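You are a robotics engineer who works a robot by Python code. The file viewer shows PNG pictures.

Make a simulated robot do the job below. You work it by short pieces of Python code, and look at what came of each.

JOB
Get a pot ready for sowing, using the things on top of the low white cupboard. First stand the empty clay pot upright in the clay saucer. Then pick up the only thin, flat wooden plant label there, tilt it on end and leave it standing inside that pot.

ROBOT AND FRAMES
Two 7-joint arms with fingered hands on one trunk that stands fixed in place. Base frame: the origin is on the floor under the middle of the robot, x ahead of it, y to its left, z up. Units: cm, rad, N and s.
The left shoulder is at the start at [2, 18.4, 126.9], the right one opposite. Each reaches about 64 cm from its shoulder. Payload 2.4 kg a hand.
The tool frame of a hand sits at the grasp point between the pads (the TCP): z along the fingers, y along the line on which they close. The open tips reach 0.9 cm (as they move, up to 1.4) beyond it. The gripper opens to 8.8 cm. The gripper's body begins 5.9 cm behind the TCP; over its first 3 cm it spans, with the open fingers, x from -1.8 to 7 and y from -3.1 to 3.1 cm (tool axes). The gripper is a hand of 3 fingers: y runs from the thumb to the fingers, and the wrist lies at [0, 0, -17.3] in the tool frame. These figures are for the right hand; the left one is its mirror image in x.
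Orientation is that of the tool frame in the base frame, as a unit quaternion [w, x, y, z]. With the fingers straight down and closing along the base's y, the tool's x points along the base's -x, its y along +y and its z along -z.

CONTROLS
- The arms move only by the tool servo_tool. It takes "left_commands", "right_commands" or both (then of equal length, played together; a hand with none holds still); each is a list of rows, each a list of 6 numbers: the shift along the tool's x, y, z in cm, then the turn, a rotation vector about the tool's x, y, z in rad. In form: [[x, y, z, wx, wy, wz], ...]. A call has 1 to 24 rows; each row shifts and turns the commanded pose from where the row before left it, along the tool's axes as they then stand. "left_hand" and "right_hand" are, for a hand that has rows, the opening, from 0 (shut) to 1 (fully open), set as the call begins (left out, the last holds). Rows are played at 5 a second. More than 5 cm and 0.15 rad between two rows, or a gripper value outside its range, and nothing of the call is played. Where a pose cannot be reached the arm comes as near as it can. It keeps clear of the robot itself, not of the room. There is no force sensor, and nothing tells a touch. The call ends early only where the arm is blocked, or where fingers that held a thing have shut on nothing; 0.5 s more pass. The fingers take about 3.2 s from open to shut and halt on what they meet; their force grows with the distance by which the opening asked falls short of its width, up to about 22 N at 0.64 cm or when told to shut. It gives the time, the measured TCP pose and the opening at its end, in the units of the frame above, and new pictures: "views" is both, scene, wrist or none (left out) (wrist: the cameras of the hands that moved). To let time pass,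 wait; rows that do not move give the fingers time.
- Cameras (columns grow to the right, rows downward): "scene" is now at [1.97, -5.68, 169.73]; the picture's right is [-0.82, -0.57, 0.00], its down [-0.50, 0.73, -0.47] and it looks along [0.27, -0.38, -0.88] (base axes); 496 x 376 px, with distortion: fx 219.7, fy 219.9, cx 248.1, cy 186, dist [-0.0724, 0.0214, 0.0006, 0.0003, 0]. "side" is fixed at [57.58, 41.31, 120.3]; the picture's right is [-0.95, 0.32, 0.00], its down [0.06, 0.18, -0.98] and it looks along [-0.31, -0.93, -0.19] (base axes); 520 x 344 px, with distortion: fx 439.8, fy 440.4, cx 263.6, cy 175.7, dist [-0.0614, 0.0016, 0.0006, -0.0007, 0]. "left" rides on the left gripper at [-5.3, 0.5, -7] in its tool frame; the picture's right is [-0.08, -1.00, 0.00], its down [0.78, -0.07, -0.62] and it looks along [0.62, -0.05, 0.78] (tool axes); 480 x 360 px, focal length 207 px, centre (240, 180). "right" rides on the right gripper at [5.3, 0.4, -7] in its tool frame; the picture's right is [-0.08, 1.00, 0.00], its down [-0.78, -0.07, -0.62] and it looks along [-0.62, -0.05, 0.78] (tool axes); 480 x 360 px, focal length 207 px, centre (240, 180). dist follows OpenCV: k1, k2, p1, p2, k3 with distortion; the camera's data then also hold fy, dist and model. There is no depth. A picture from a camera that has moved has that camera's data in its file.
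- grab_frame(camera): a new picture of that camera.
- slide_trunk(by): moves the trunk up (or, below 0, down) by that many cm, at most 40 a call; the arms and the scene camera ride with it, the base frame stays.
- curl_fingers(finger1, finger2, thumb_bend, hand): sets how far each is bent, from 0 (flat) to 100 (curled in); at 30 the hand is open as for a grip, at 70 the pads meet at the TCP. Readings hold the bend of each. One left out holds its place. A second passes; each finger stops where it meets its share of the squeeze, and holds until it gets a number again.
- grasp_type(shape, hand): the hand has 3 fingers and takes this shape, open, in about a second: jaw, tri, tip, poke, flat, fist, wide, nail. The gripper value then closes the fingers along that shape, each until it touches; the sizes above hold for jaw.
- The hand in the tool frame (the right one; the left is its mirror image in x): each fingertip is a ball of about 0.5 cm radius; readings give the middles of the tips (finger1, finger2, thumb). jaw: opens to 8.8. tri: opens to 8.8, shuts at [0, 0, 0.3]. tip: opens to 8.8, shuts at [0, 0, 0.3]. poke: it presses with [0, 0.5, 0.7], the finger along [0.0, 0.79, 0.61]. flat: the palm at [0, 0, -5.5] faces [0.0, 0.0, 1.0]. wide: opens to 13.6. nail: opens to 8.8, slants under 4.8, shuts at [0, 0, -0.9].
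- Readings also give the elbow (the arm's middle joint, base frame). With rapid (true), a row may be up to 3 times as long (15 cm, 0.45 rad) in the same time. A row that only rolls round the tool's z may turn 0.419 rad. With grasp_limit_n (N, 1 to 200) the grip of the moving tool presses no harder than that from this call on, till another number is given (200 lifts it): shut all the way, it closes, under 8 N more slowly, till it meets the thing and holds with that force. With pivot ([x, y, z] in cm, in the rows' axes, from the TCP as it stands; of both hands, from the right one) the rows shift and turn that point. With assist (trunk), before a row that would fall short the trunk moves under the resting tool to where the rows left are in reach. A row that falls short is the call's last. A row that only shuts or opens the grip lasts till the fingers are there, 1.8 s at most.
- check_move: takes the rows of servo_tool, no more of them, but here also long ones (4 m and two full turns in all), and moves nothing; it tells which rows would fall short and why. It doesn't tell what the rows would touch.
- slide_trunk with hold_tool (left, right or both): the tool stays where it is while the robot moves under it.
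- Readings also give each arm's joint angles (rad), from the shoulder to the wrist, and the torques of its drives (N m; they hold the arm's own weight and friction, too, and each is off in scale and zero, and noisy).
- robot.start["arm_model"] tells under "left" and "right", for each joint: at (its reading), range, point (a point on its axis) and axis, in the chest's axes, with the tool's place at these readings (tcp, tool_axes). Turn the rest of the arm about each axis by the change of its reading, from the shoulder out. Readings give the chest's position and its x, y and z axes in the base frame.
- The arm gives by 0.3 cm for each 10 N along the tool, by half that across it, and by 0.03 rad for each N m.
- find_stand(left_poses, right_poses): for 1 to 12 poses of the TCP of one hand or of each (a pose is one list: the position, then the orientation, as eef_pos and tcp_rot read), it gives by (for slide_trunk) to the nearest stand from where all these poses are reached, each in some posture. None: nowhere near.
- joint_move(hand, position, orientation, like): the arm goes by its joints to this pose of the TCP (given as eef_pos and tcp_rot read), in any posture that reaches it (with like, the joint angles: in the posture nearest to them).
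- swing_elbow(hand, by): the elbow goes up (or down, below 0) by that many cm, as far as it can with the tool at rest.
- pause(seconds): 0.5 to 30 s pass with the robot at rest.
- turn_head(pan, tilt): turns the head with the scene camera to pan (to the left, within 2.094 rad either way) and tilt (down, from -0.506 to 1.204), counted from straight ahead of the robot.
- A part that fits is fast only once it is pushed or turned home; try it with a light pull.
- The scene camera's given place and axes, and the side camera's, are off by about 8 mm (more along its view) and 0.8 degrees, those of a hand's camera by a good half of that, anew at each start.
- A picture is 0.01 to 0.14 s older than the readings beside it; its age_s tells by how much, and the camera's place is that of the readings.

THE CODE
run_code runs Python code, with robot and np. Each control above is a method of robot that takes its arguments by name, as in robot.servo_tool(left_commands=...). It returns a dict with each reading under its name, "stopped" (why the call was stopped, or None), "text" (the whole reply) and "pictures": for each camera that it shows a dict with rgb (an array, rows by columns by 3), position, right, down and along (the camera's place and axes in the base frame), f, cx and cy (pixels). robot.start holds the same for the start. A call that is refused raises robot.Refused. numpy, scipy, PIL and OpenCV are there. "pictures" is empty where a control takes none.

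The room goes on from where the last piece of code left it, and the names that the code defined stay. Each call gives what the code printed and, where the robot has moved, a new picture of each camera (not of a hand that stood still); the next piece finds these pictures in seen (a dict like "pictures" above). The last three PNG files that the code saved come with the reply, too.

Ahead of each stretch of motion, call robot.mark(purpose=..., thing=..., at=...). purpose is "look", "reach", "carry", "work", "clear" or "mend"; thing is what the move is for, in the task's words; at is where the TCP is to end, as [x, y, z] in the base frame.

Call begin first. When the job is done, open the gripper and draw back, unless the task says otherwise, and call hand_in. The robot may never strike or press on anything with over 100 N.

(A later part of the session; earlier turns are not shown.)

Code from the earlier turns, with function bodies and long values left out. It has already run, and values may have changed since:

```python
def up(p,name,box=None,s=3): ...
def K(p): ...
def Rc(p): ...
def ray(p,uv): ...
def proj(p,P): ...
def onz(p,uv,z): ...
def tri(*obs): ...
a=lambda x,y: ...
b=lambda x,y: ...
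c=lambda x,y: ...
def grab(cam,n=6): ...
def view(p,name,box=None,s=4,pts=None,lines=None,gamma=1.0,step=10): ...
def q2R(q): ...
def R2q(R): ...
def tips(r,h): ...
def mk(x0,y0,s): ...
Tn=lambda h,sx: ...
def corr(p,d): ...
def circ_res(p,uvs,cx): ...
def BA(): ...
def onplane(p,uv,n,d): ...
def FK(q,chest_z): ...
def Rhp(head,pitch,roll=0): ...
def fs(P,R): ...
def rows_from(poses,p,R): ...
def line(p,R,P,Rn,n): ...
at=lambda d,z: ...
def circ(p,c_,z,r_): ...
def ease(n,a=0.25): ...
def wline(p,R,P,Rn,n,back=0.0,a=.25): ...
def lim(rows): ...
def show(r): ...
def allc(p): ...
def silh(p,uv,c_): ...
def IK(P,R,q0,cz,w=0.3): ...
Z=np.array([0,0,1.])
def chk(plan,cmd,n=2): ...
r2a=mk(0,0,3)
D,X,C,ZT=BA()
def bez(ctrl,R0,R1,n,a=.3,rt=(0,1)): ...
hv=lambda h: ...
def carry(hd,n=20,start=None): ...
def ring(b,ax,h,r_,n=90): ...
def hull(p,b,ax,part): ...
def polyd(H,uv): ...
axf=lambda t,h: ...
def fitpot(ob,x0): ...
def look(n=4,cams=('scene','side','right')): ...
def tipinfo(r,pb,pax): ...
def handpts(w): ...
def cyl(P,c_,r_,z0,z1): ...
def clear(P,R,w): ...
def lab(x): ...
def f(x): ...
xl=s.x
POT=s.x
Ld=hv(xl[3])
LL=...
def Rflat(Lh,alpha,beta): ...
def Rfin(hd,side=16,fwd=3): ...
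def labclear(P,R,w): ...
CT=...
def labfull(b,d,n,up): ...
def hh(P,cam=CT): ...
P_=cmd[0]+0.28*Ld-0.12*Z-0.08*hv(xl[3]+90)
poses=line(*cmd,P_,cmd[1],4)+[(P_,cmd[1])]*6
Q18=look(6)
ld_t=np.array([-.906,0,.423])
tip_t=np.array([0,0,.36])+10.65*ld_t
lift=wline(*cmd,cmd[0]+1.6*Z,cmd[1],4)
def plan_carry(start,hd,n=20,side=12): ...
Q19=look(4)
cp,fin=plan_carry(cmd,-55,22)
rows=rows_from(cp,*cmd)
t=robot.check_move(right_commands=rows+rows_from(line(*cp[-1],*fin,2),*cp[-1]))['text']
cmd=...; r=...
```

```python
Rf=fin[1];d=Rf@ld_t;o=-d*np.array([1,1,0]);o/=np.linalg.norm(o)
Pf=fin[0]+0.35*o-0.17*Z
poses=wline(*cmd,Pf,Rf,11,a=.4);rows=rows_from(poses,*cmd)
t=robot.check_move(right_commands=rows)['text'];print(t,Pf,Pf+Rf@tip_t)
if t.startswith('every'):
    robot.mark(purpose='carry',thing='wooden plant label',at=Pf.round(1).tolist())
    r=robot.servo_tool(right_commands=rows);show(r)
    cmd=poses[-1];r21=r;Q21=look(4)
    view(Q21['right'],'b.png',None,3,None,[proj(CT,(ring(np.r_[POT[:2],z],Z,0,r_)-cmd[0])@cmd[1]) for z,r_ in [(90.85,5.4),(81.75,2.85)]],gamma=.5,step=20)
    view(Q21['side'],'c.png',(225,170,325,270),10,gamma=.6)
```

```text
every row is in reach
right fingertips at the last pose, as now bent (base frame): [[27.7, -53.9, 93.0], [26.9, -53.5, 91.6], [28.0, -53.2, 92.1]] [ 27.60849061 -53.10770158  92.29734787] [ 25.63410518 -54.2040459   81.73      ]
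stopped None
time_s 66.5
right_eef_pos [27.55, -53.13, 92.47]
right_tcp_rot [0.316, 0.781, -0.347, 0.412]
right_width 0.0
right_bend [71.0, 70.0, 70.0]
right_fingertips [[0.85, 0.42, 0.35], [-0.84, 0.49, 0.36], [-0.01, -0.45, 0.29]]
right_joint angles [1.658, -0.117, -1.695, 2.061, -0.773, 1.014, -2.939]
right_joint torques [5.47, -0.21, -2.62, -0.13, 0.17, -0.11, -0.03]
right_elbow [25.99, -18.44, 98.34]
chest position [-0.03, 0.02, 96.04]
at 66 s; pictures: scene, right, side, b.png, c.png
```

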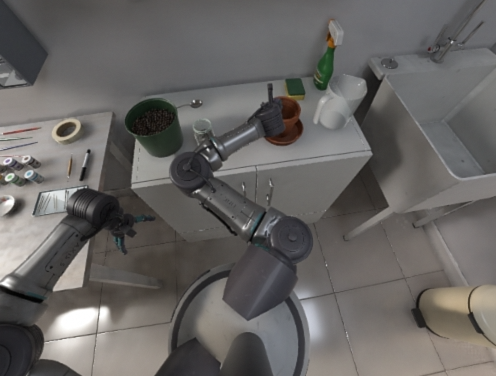

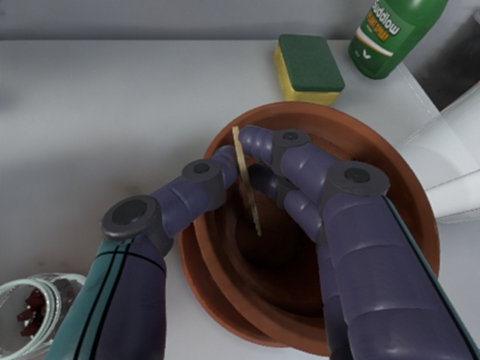

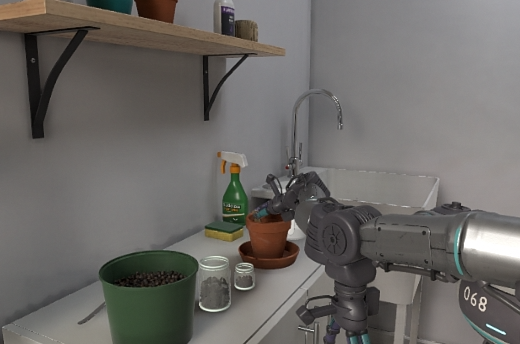

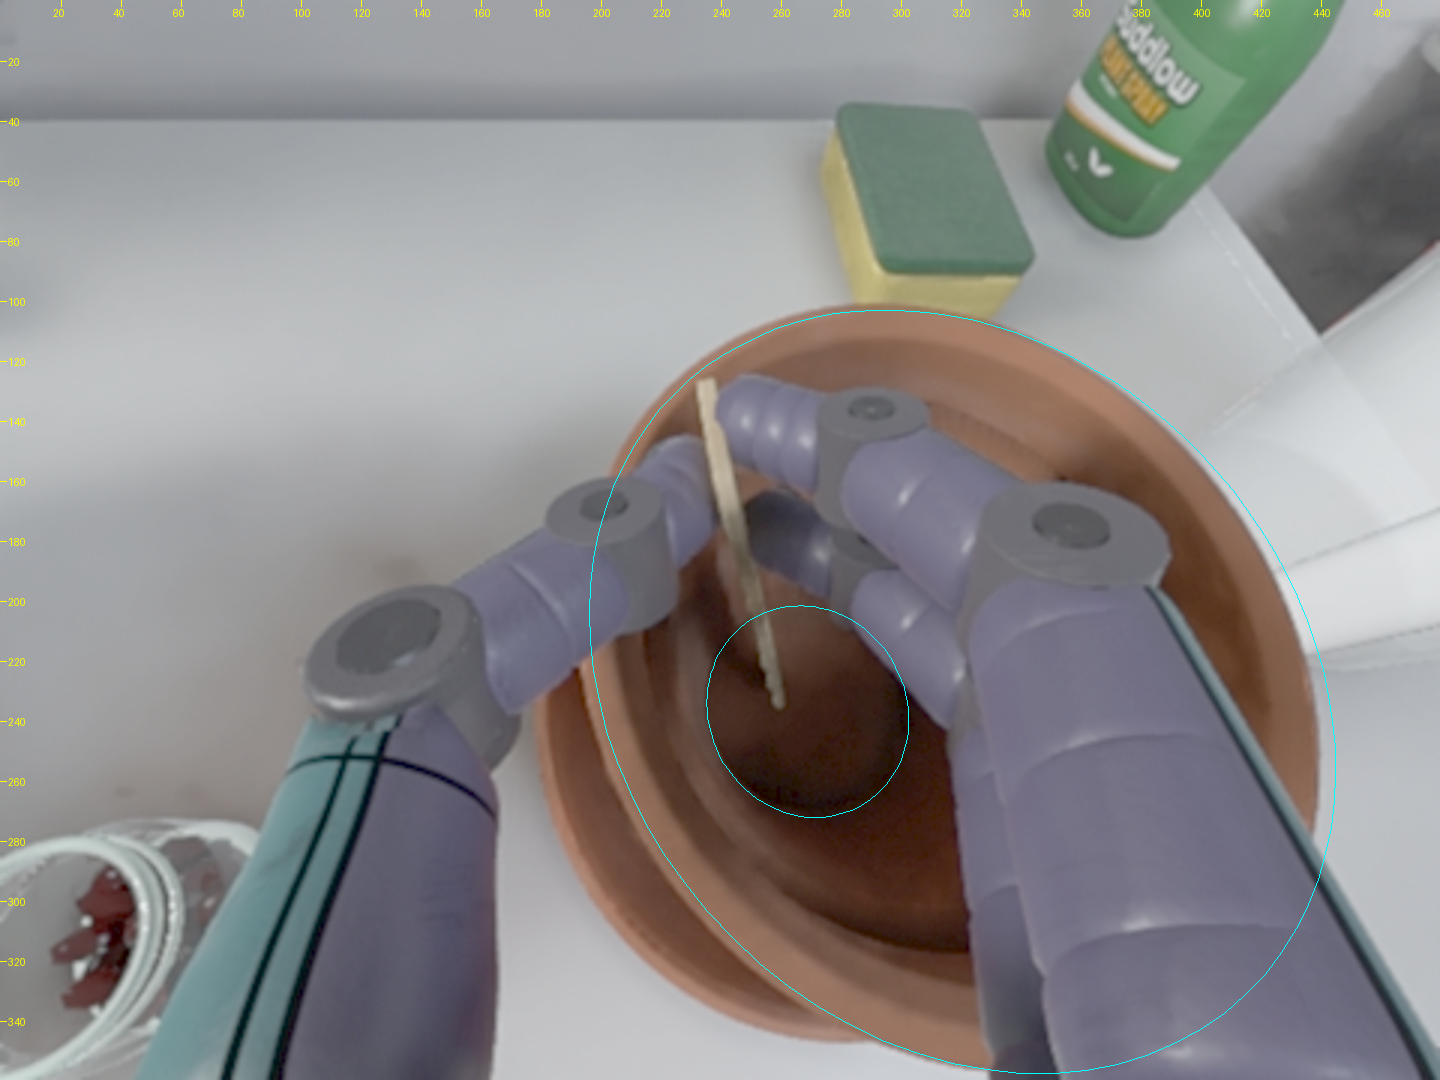

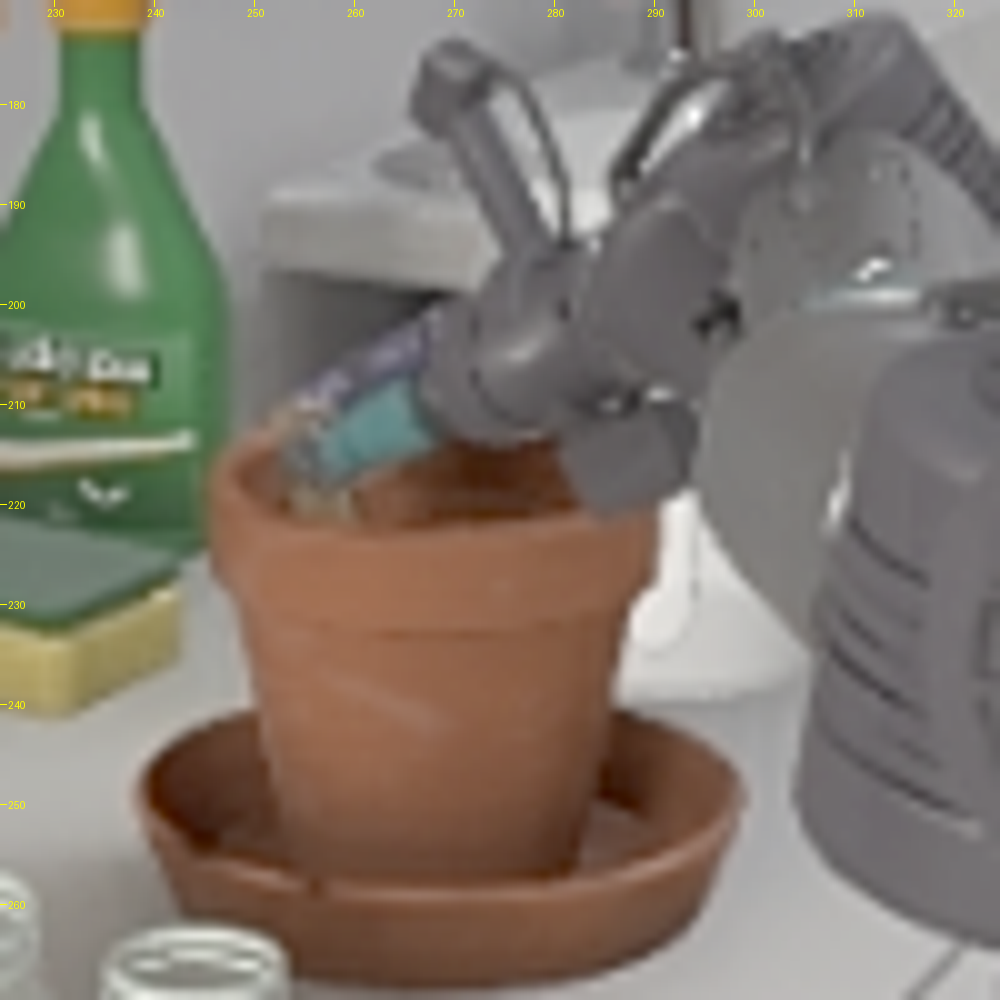

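```python
hold=[(cmd[0]+Z*z_,cmd[1]) for z_ in [0,0,0,.08,.16,.24,.32]]
Pz=cmd[0]-5*cmd[1][:,2]+10.5*Z
poses=hold+bez([hold[-1][0],hold[-1][0]-3.5*cmd[1][:,2]+1.5*Z,Pz],cmd[1],cmd[1],11)
rows=rows_from(poses,*cmd)
t=robot.check_move(right_commands=rows)['text'];print(t)
if t.startswith('every'):
    robot.mark(purpose='clear',thing='wooden plant label',at=Pz.round(1).tolist())
    r=robot.servo_tool(right_commands=rows,right_hand=0.33);show(r)
    cmd=poses[-1];r22=r;Q22=look(5)
    view(Q22['right'],'b.png',None,3,gamma=.5,step=20)
    view(Q22['side'],'c.png',(90,140,330,320),6,gamma=.6)
    view(Q22['scene'],'a.png',(110,10,390,200),5,None,[circ(Q22['scene'],C[k][:2],C[k][2],C[k][3]) for k in ['saucer','jar','sjar','green']],gamma=.6)
```

```text
every row is in reach
right fingertips at the last pose, as now bent (base frame): [[25.5, -50.0, 105.8], [24.8, -49.6, 104.4], [25.9, -49.2, 104.9]]
stopped None
time_s 71.8
right_eef_pos [25.32, -49.24, 105.05]
right_tcp_rot [0.317, 0.781, -0.347, 0.412]
right_width 4.51
right_bend [50.0, 50.0, 50.0]
right_fingertips [[0.72, 2.81, 0.38], [-0.86, 2.76, 0.38], [0.04, -2.76, 0.3]]
right_joint angles [1.773, -0.112, -2.187, 1.998, -1.196, 1.344, -2.686]
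right_joint torques [6.06, -1.14, -2.93, -0.94, 0.17, -0.08, 0.03]
right_elbow [25.22, -17.98, 101.85]
chest position [0.11, 0.08, 95.64]
at 72 s; pictures: scene, right, side, b.png, c.png, a.png
```

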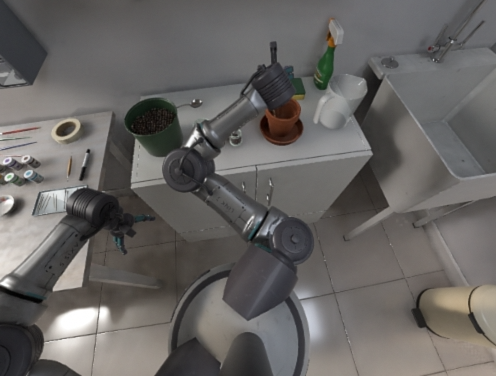

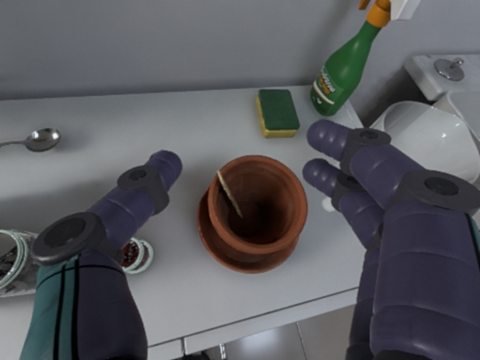

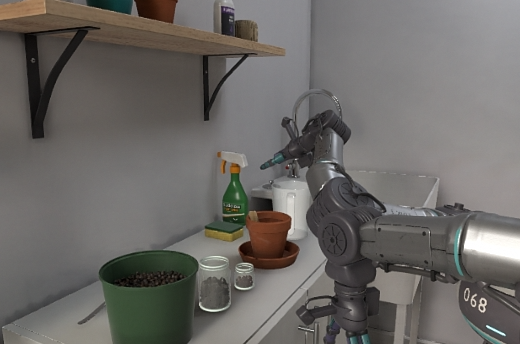

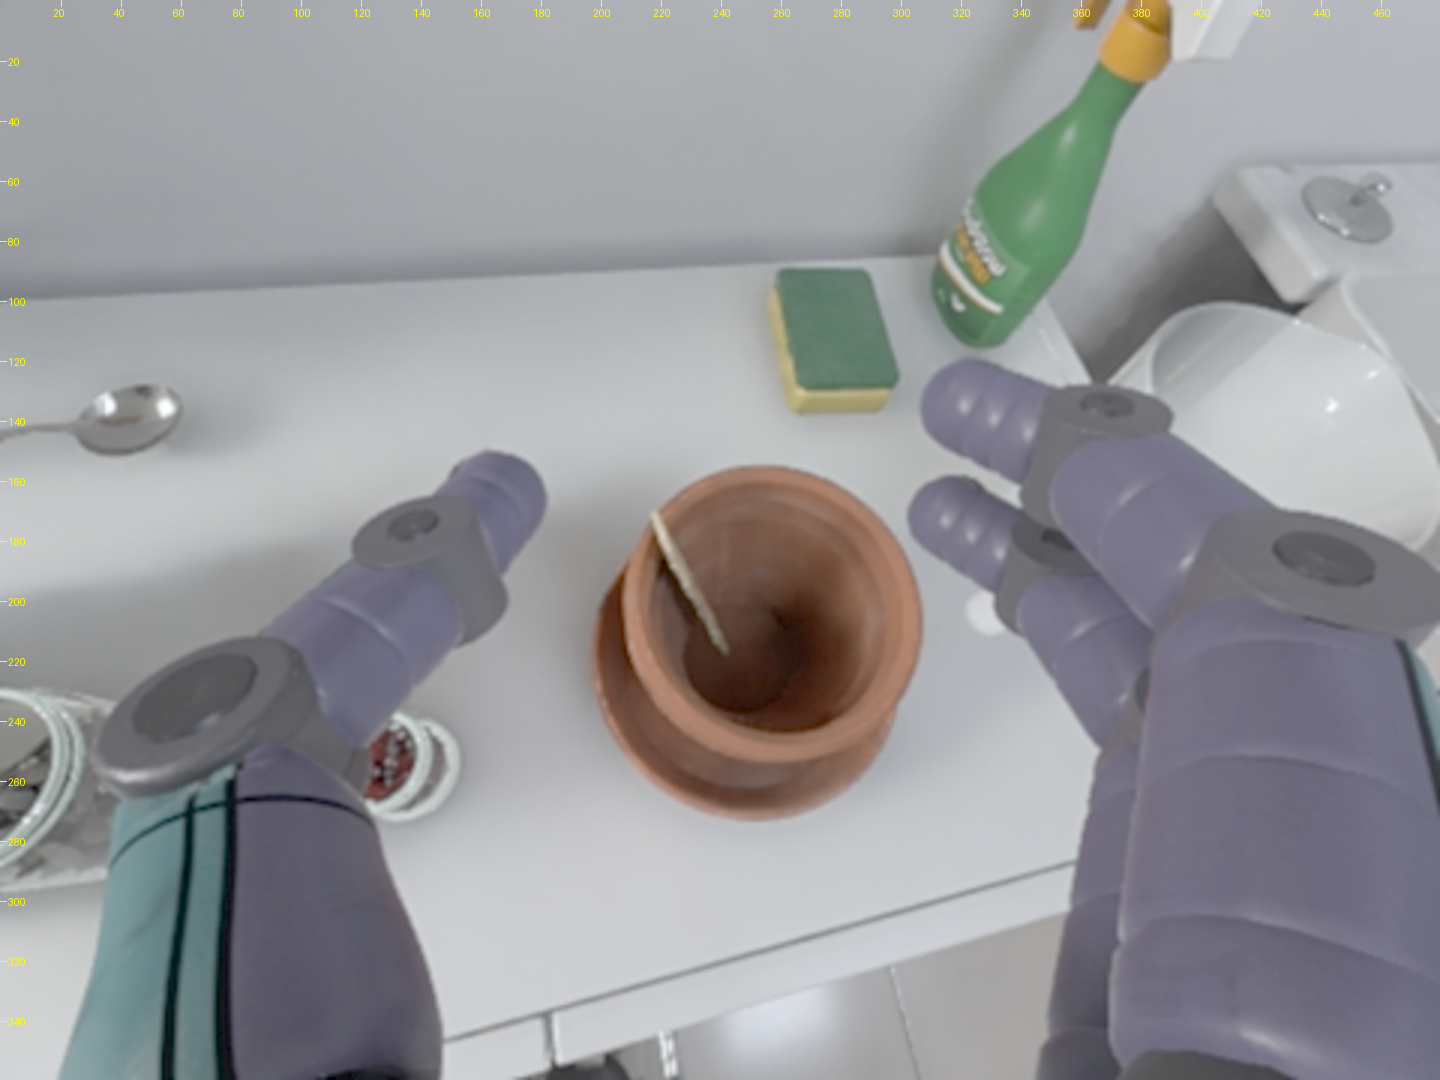

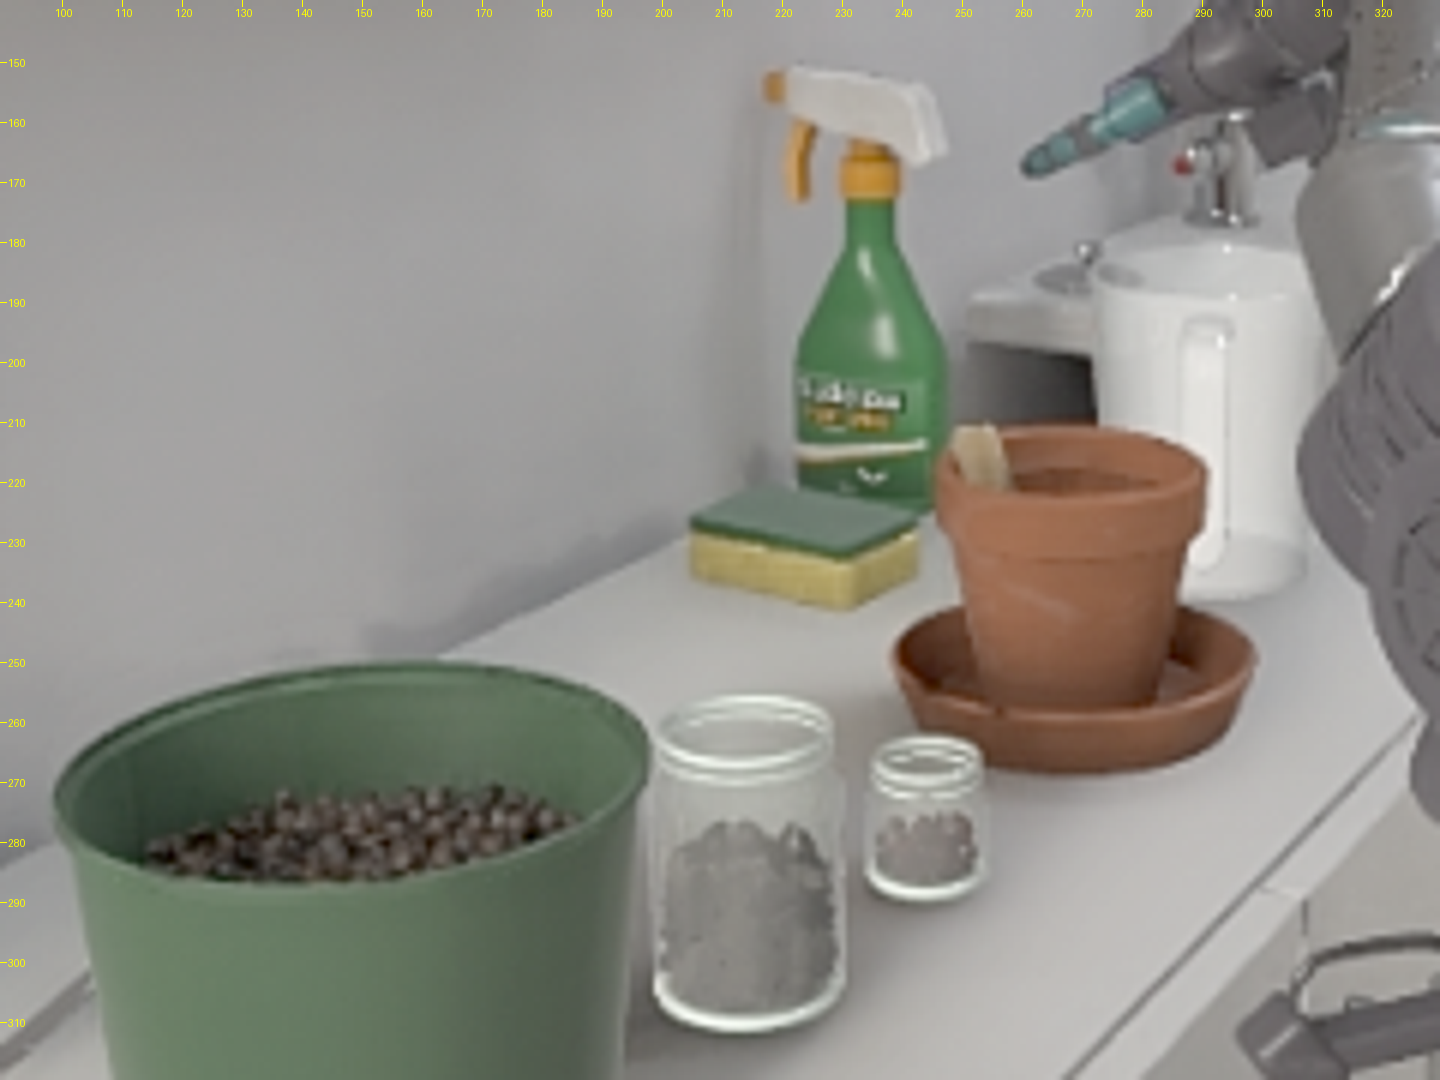

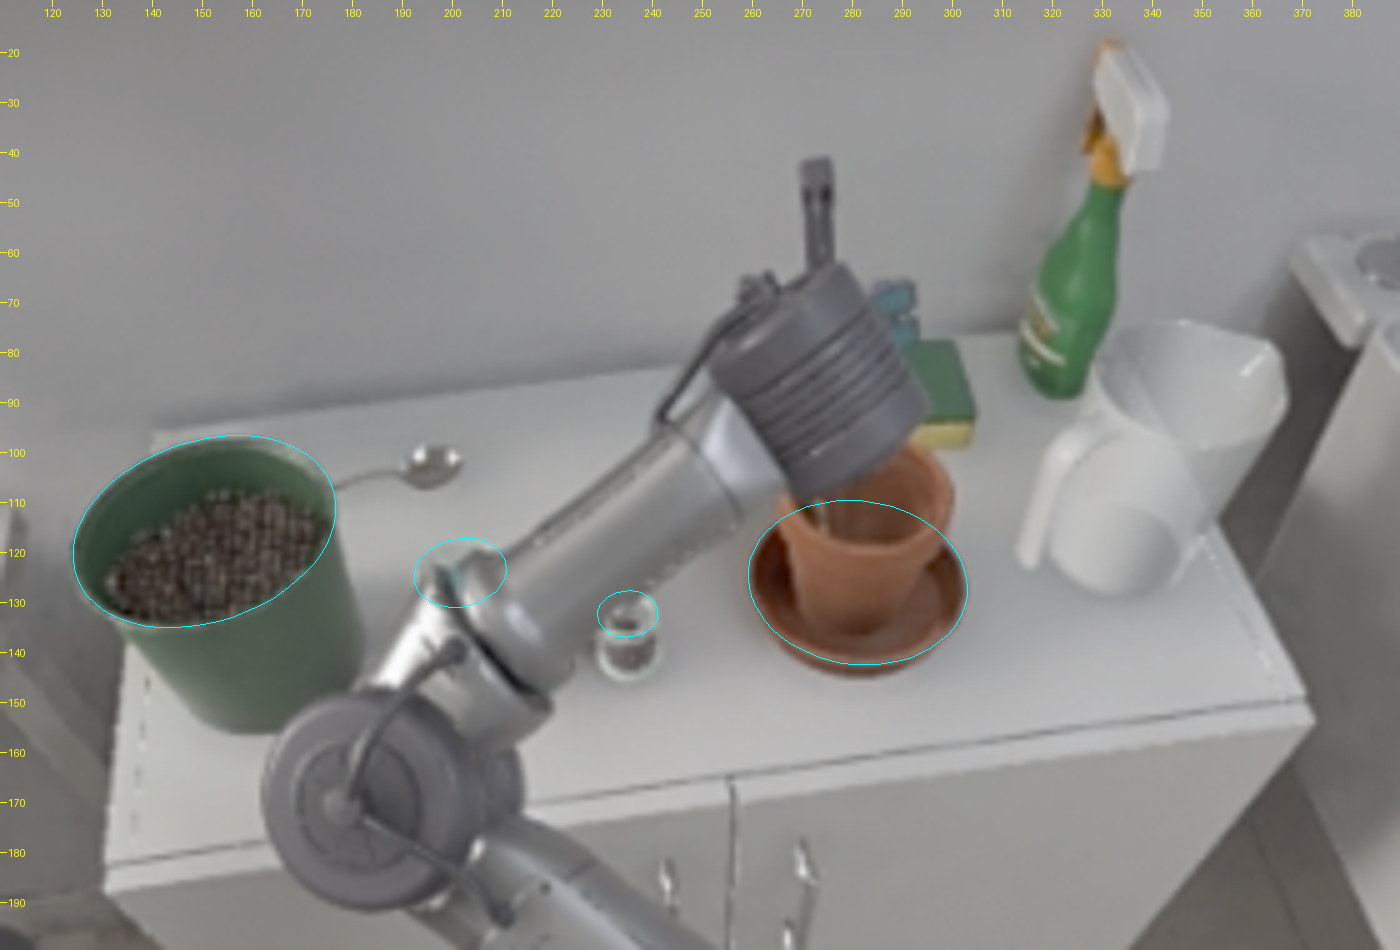

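```python
tp_=onz(Q22['right'],r2a(728,655),81.8);top=tri((Q22['right'],r2a(662,530)),(Q22['side'],mk(90,140,6)(973,427)))[0]
v=top-tp_;print(tp_.round(1),top,np.linalg.norm(v).round(1),np.degrees(np.arccos(v[2]/np.linalg.norm(v))).round(1),'pot off centre',np.linalg.norm(POT[:2]-C['saucer'][:2]).round(2))
```

```text
[ 24.7 -54.6  81.8] [ 28.56 -53.61  93.05] 11.9 19.5 pot off centre 0.33
at 72 s; pictures: none, as the robot has not moved
```

Request:
hand_in()

```text
Handed in.
```

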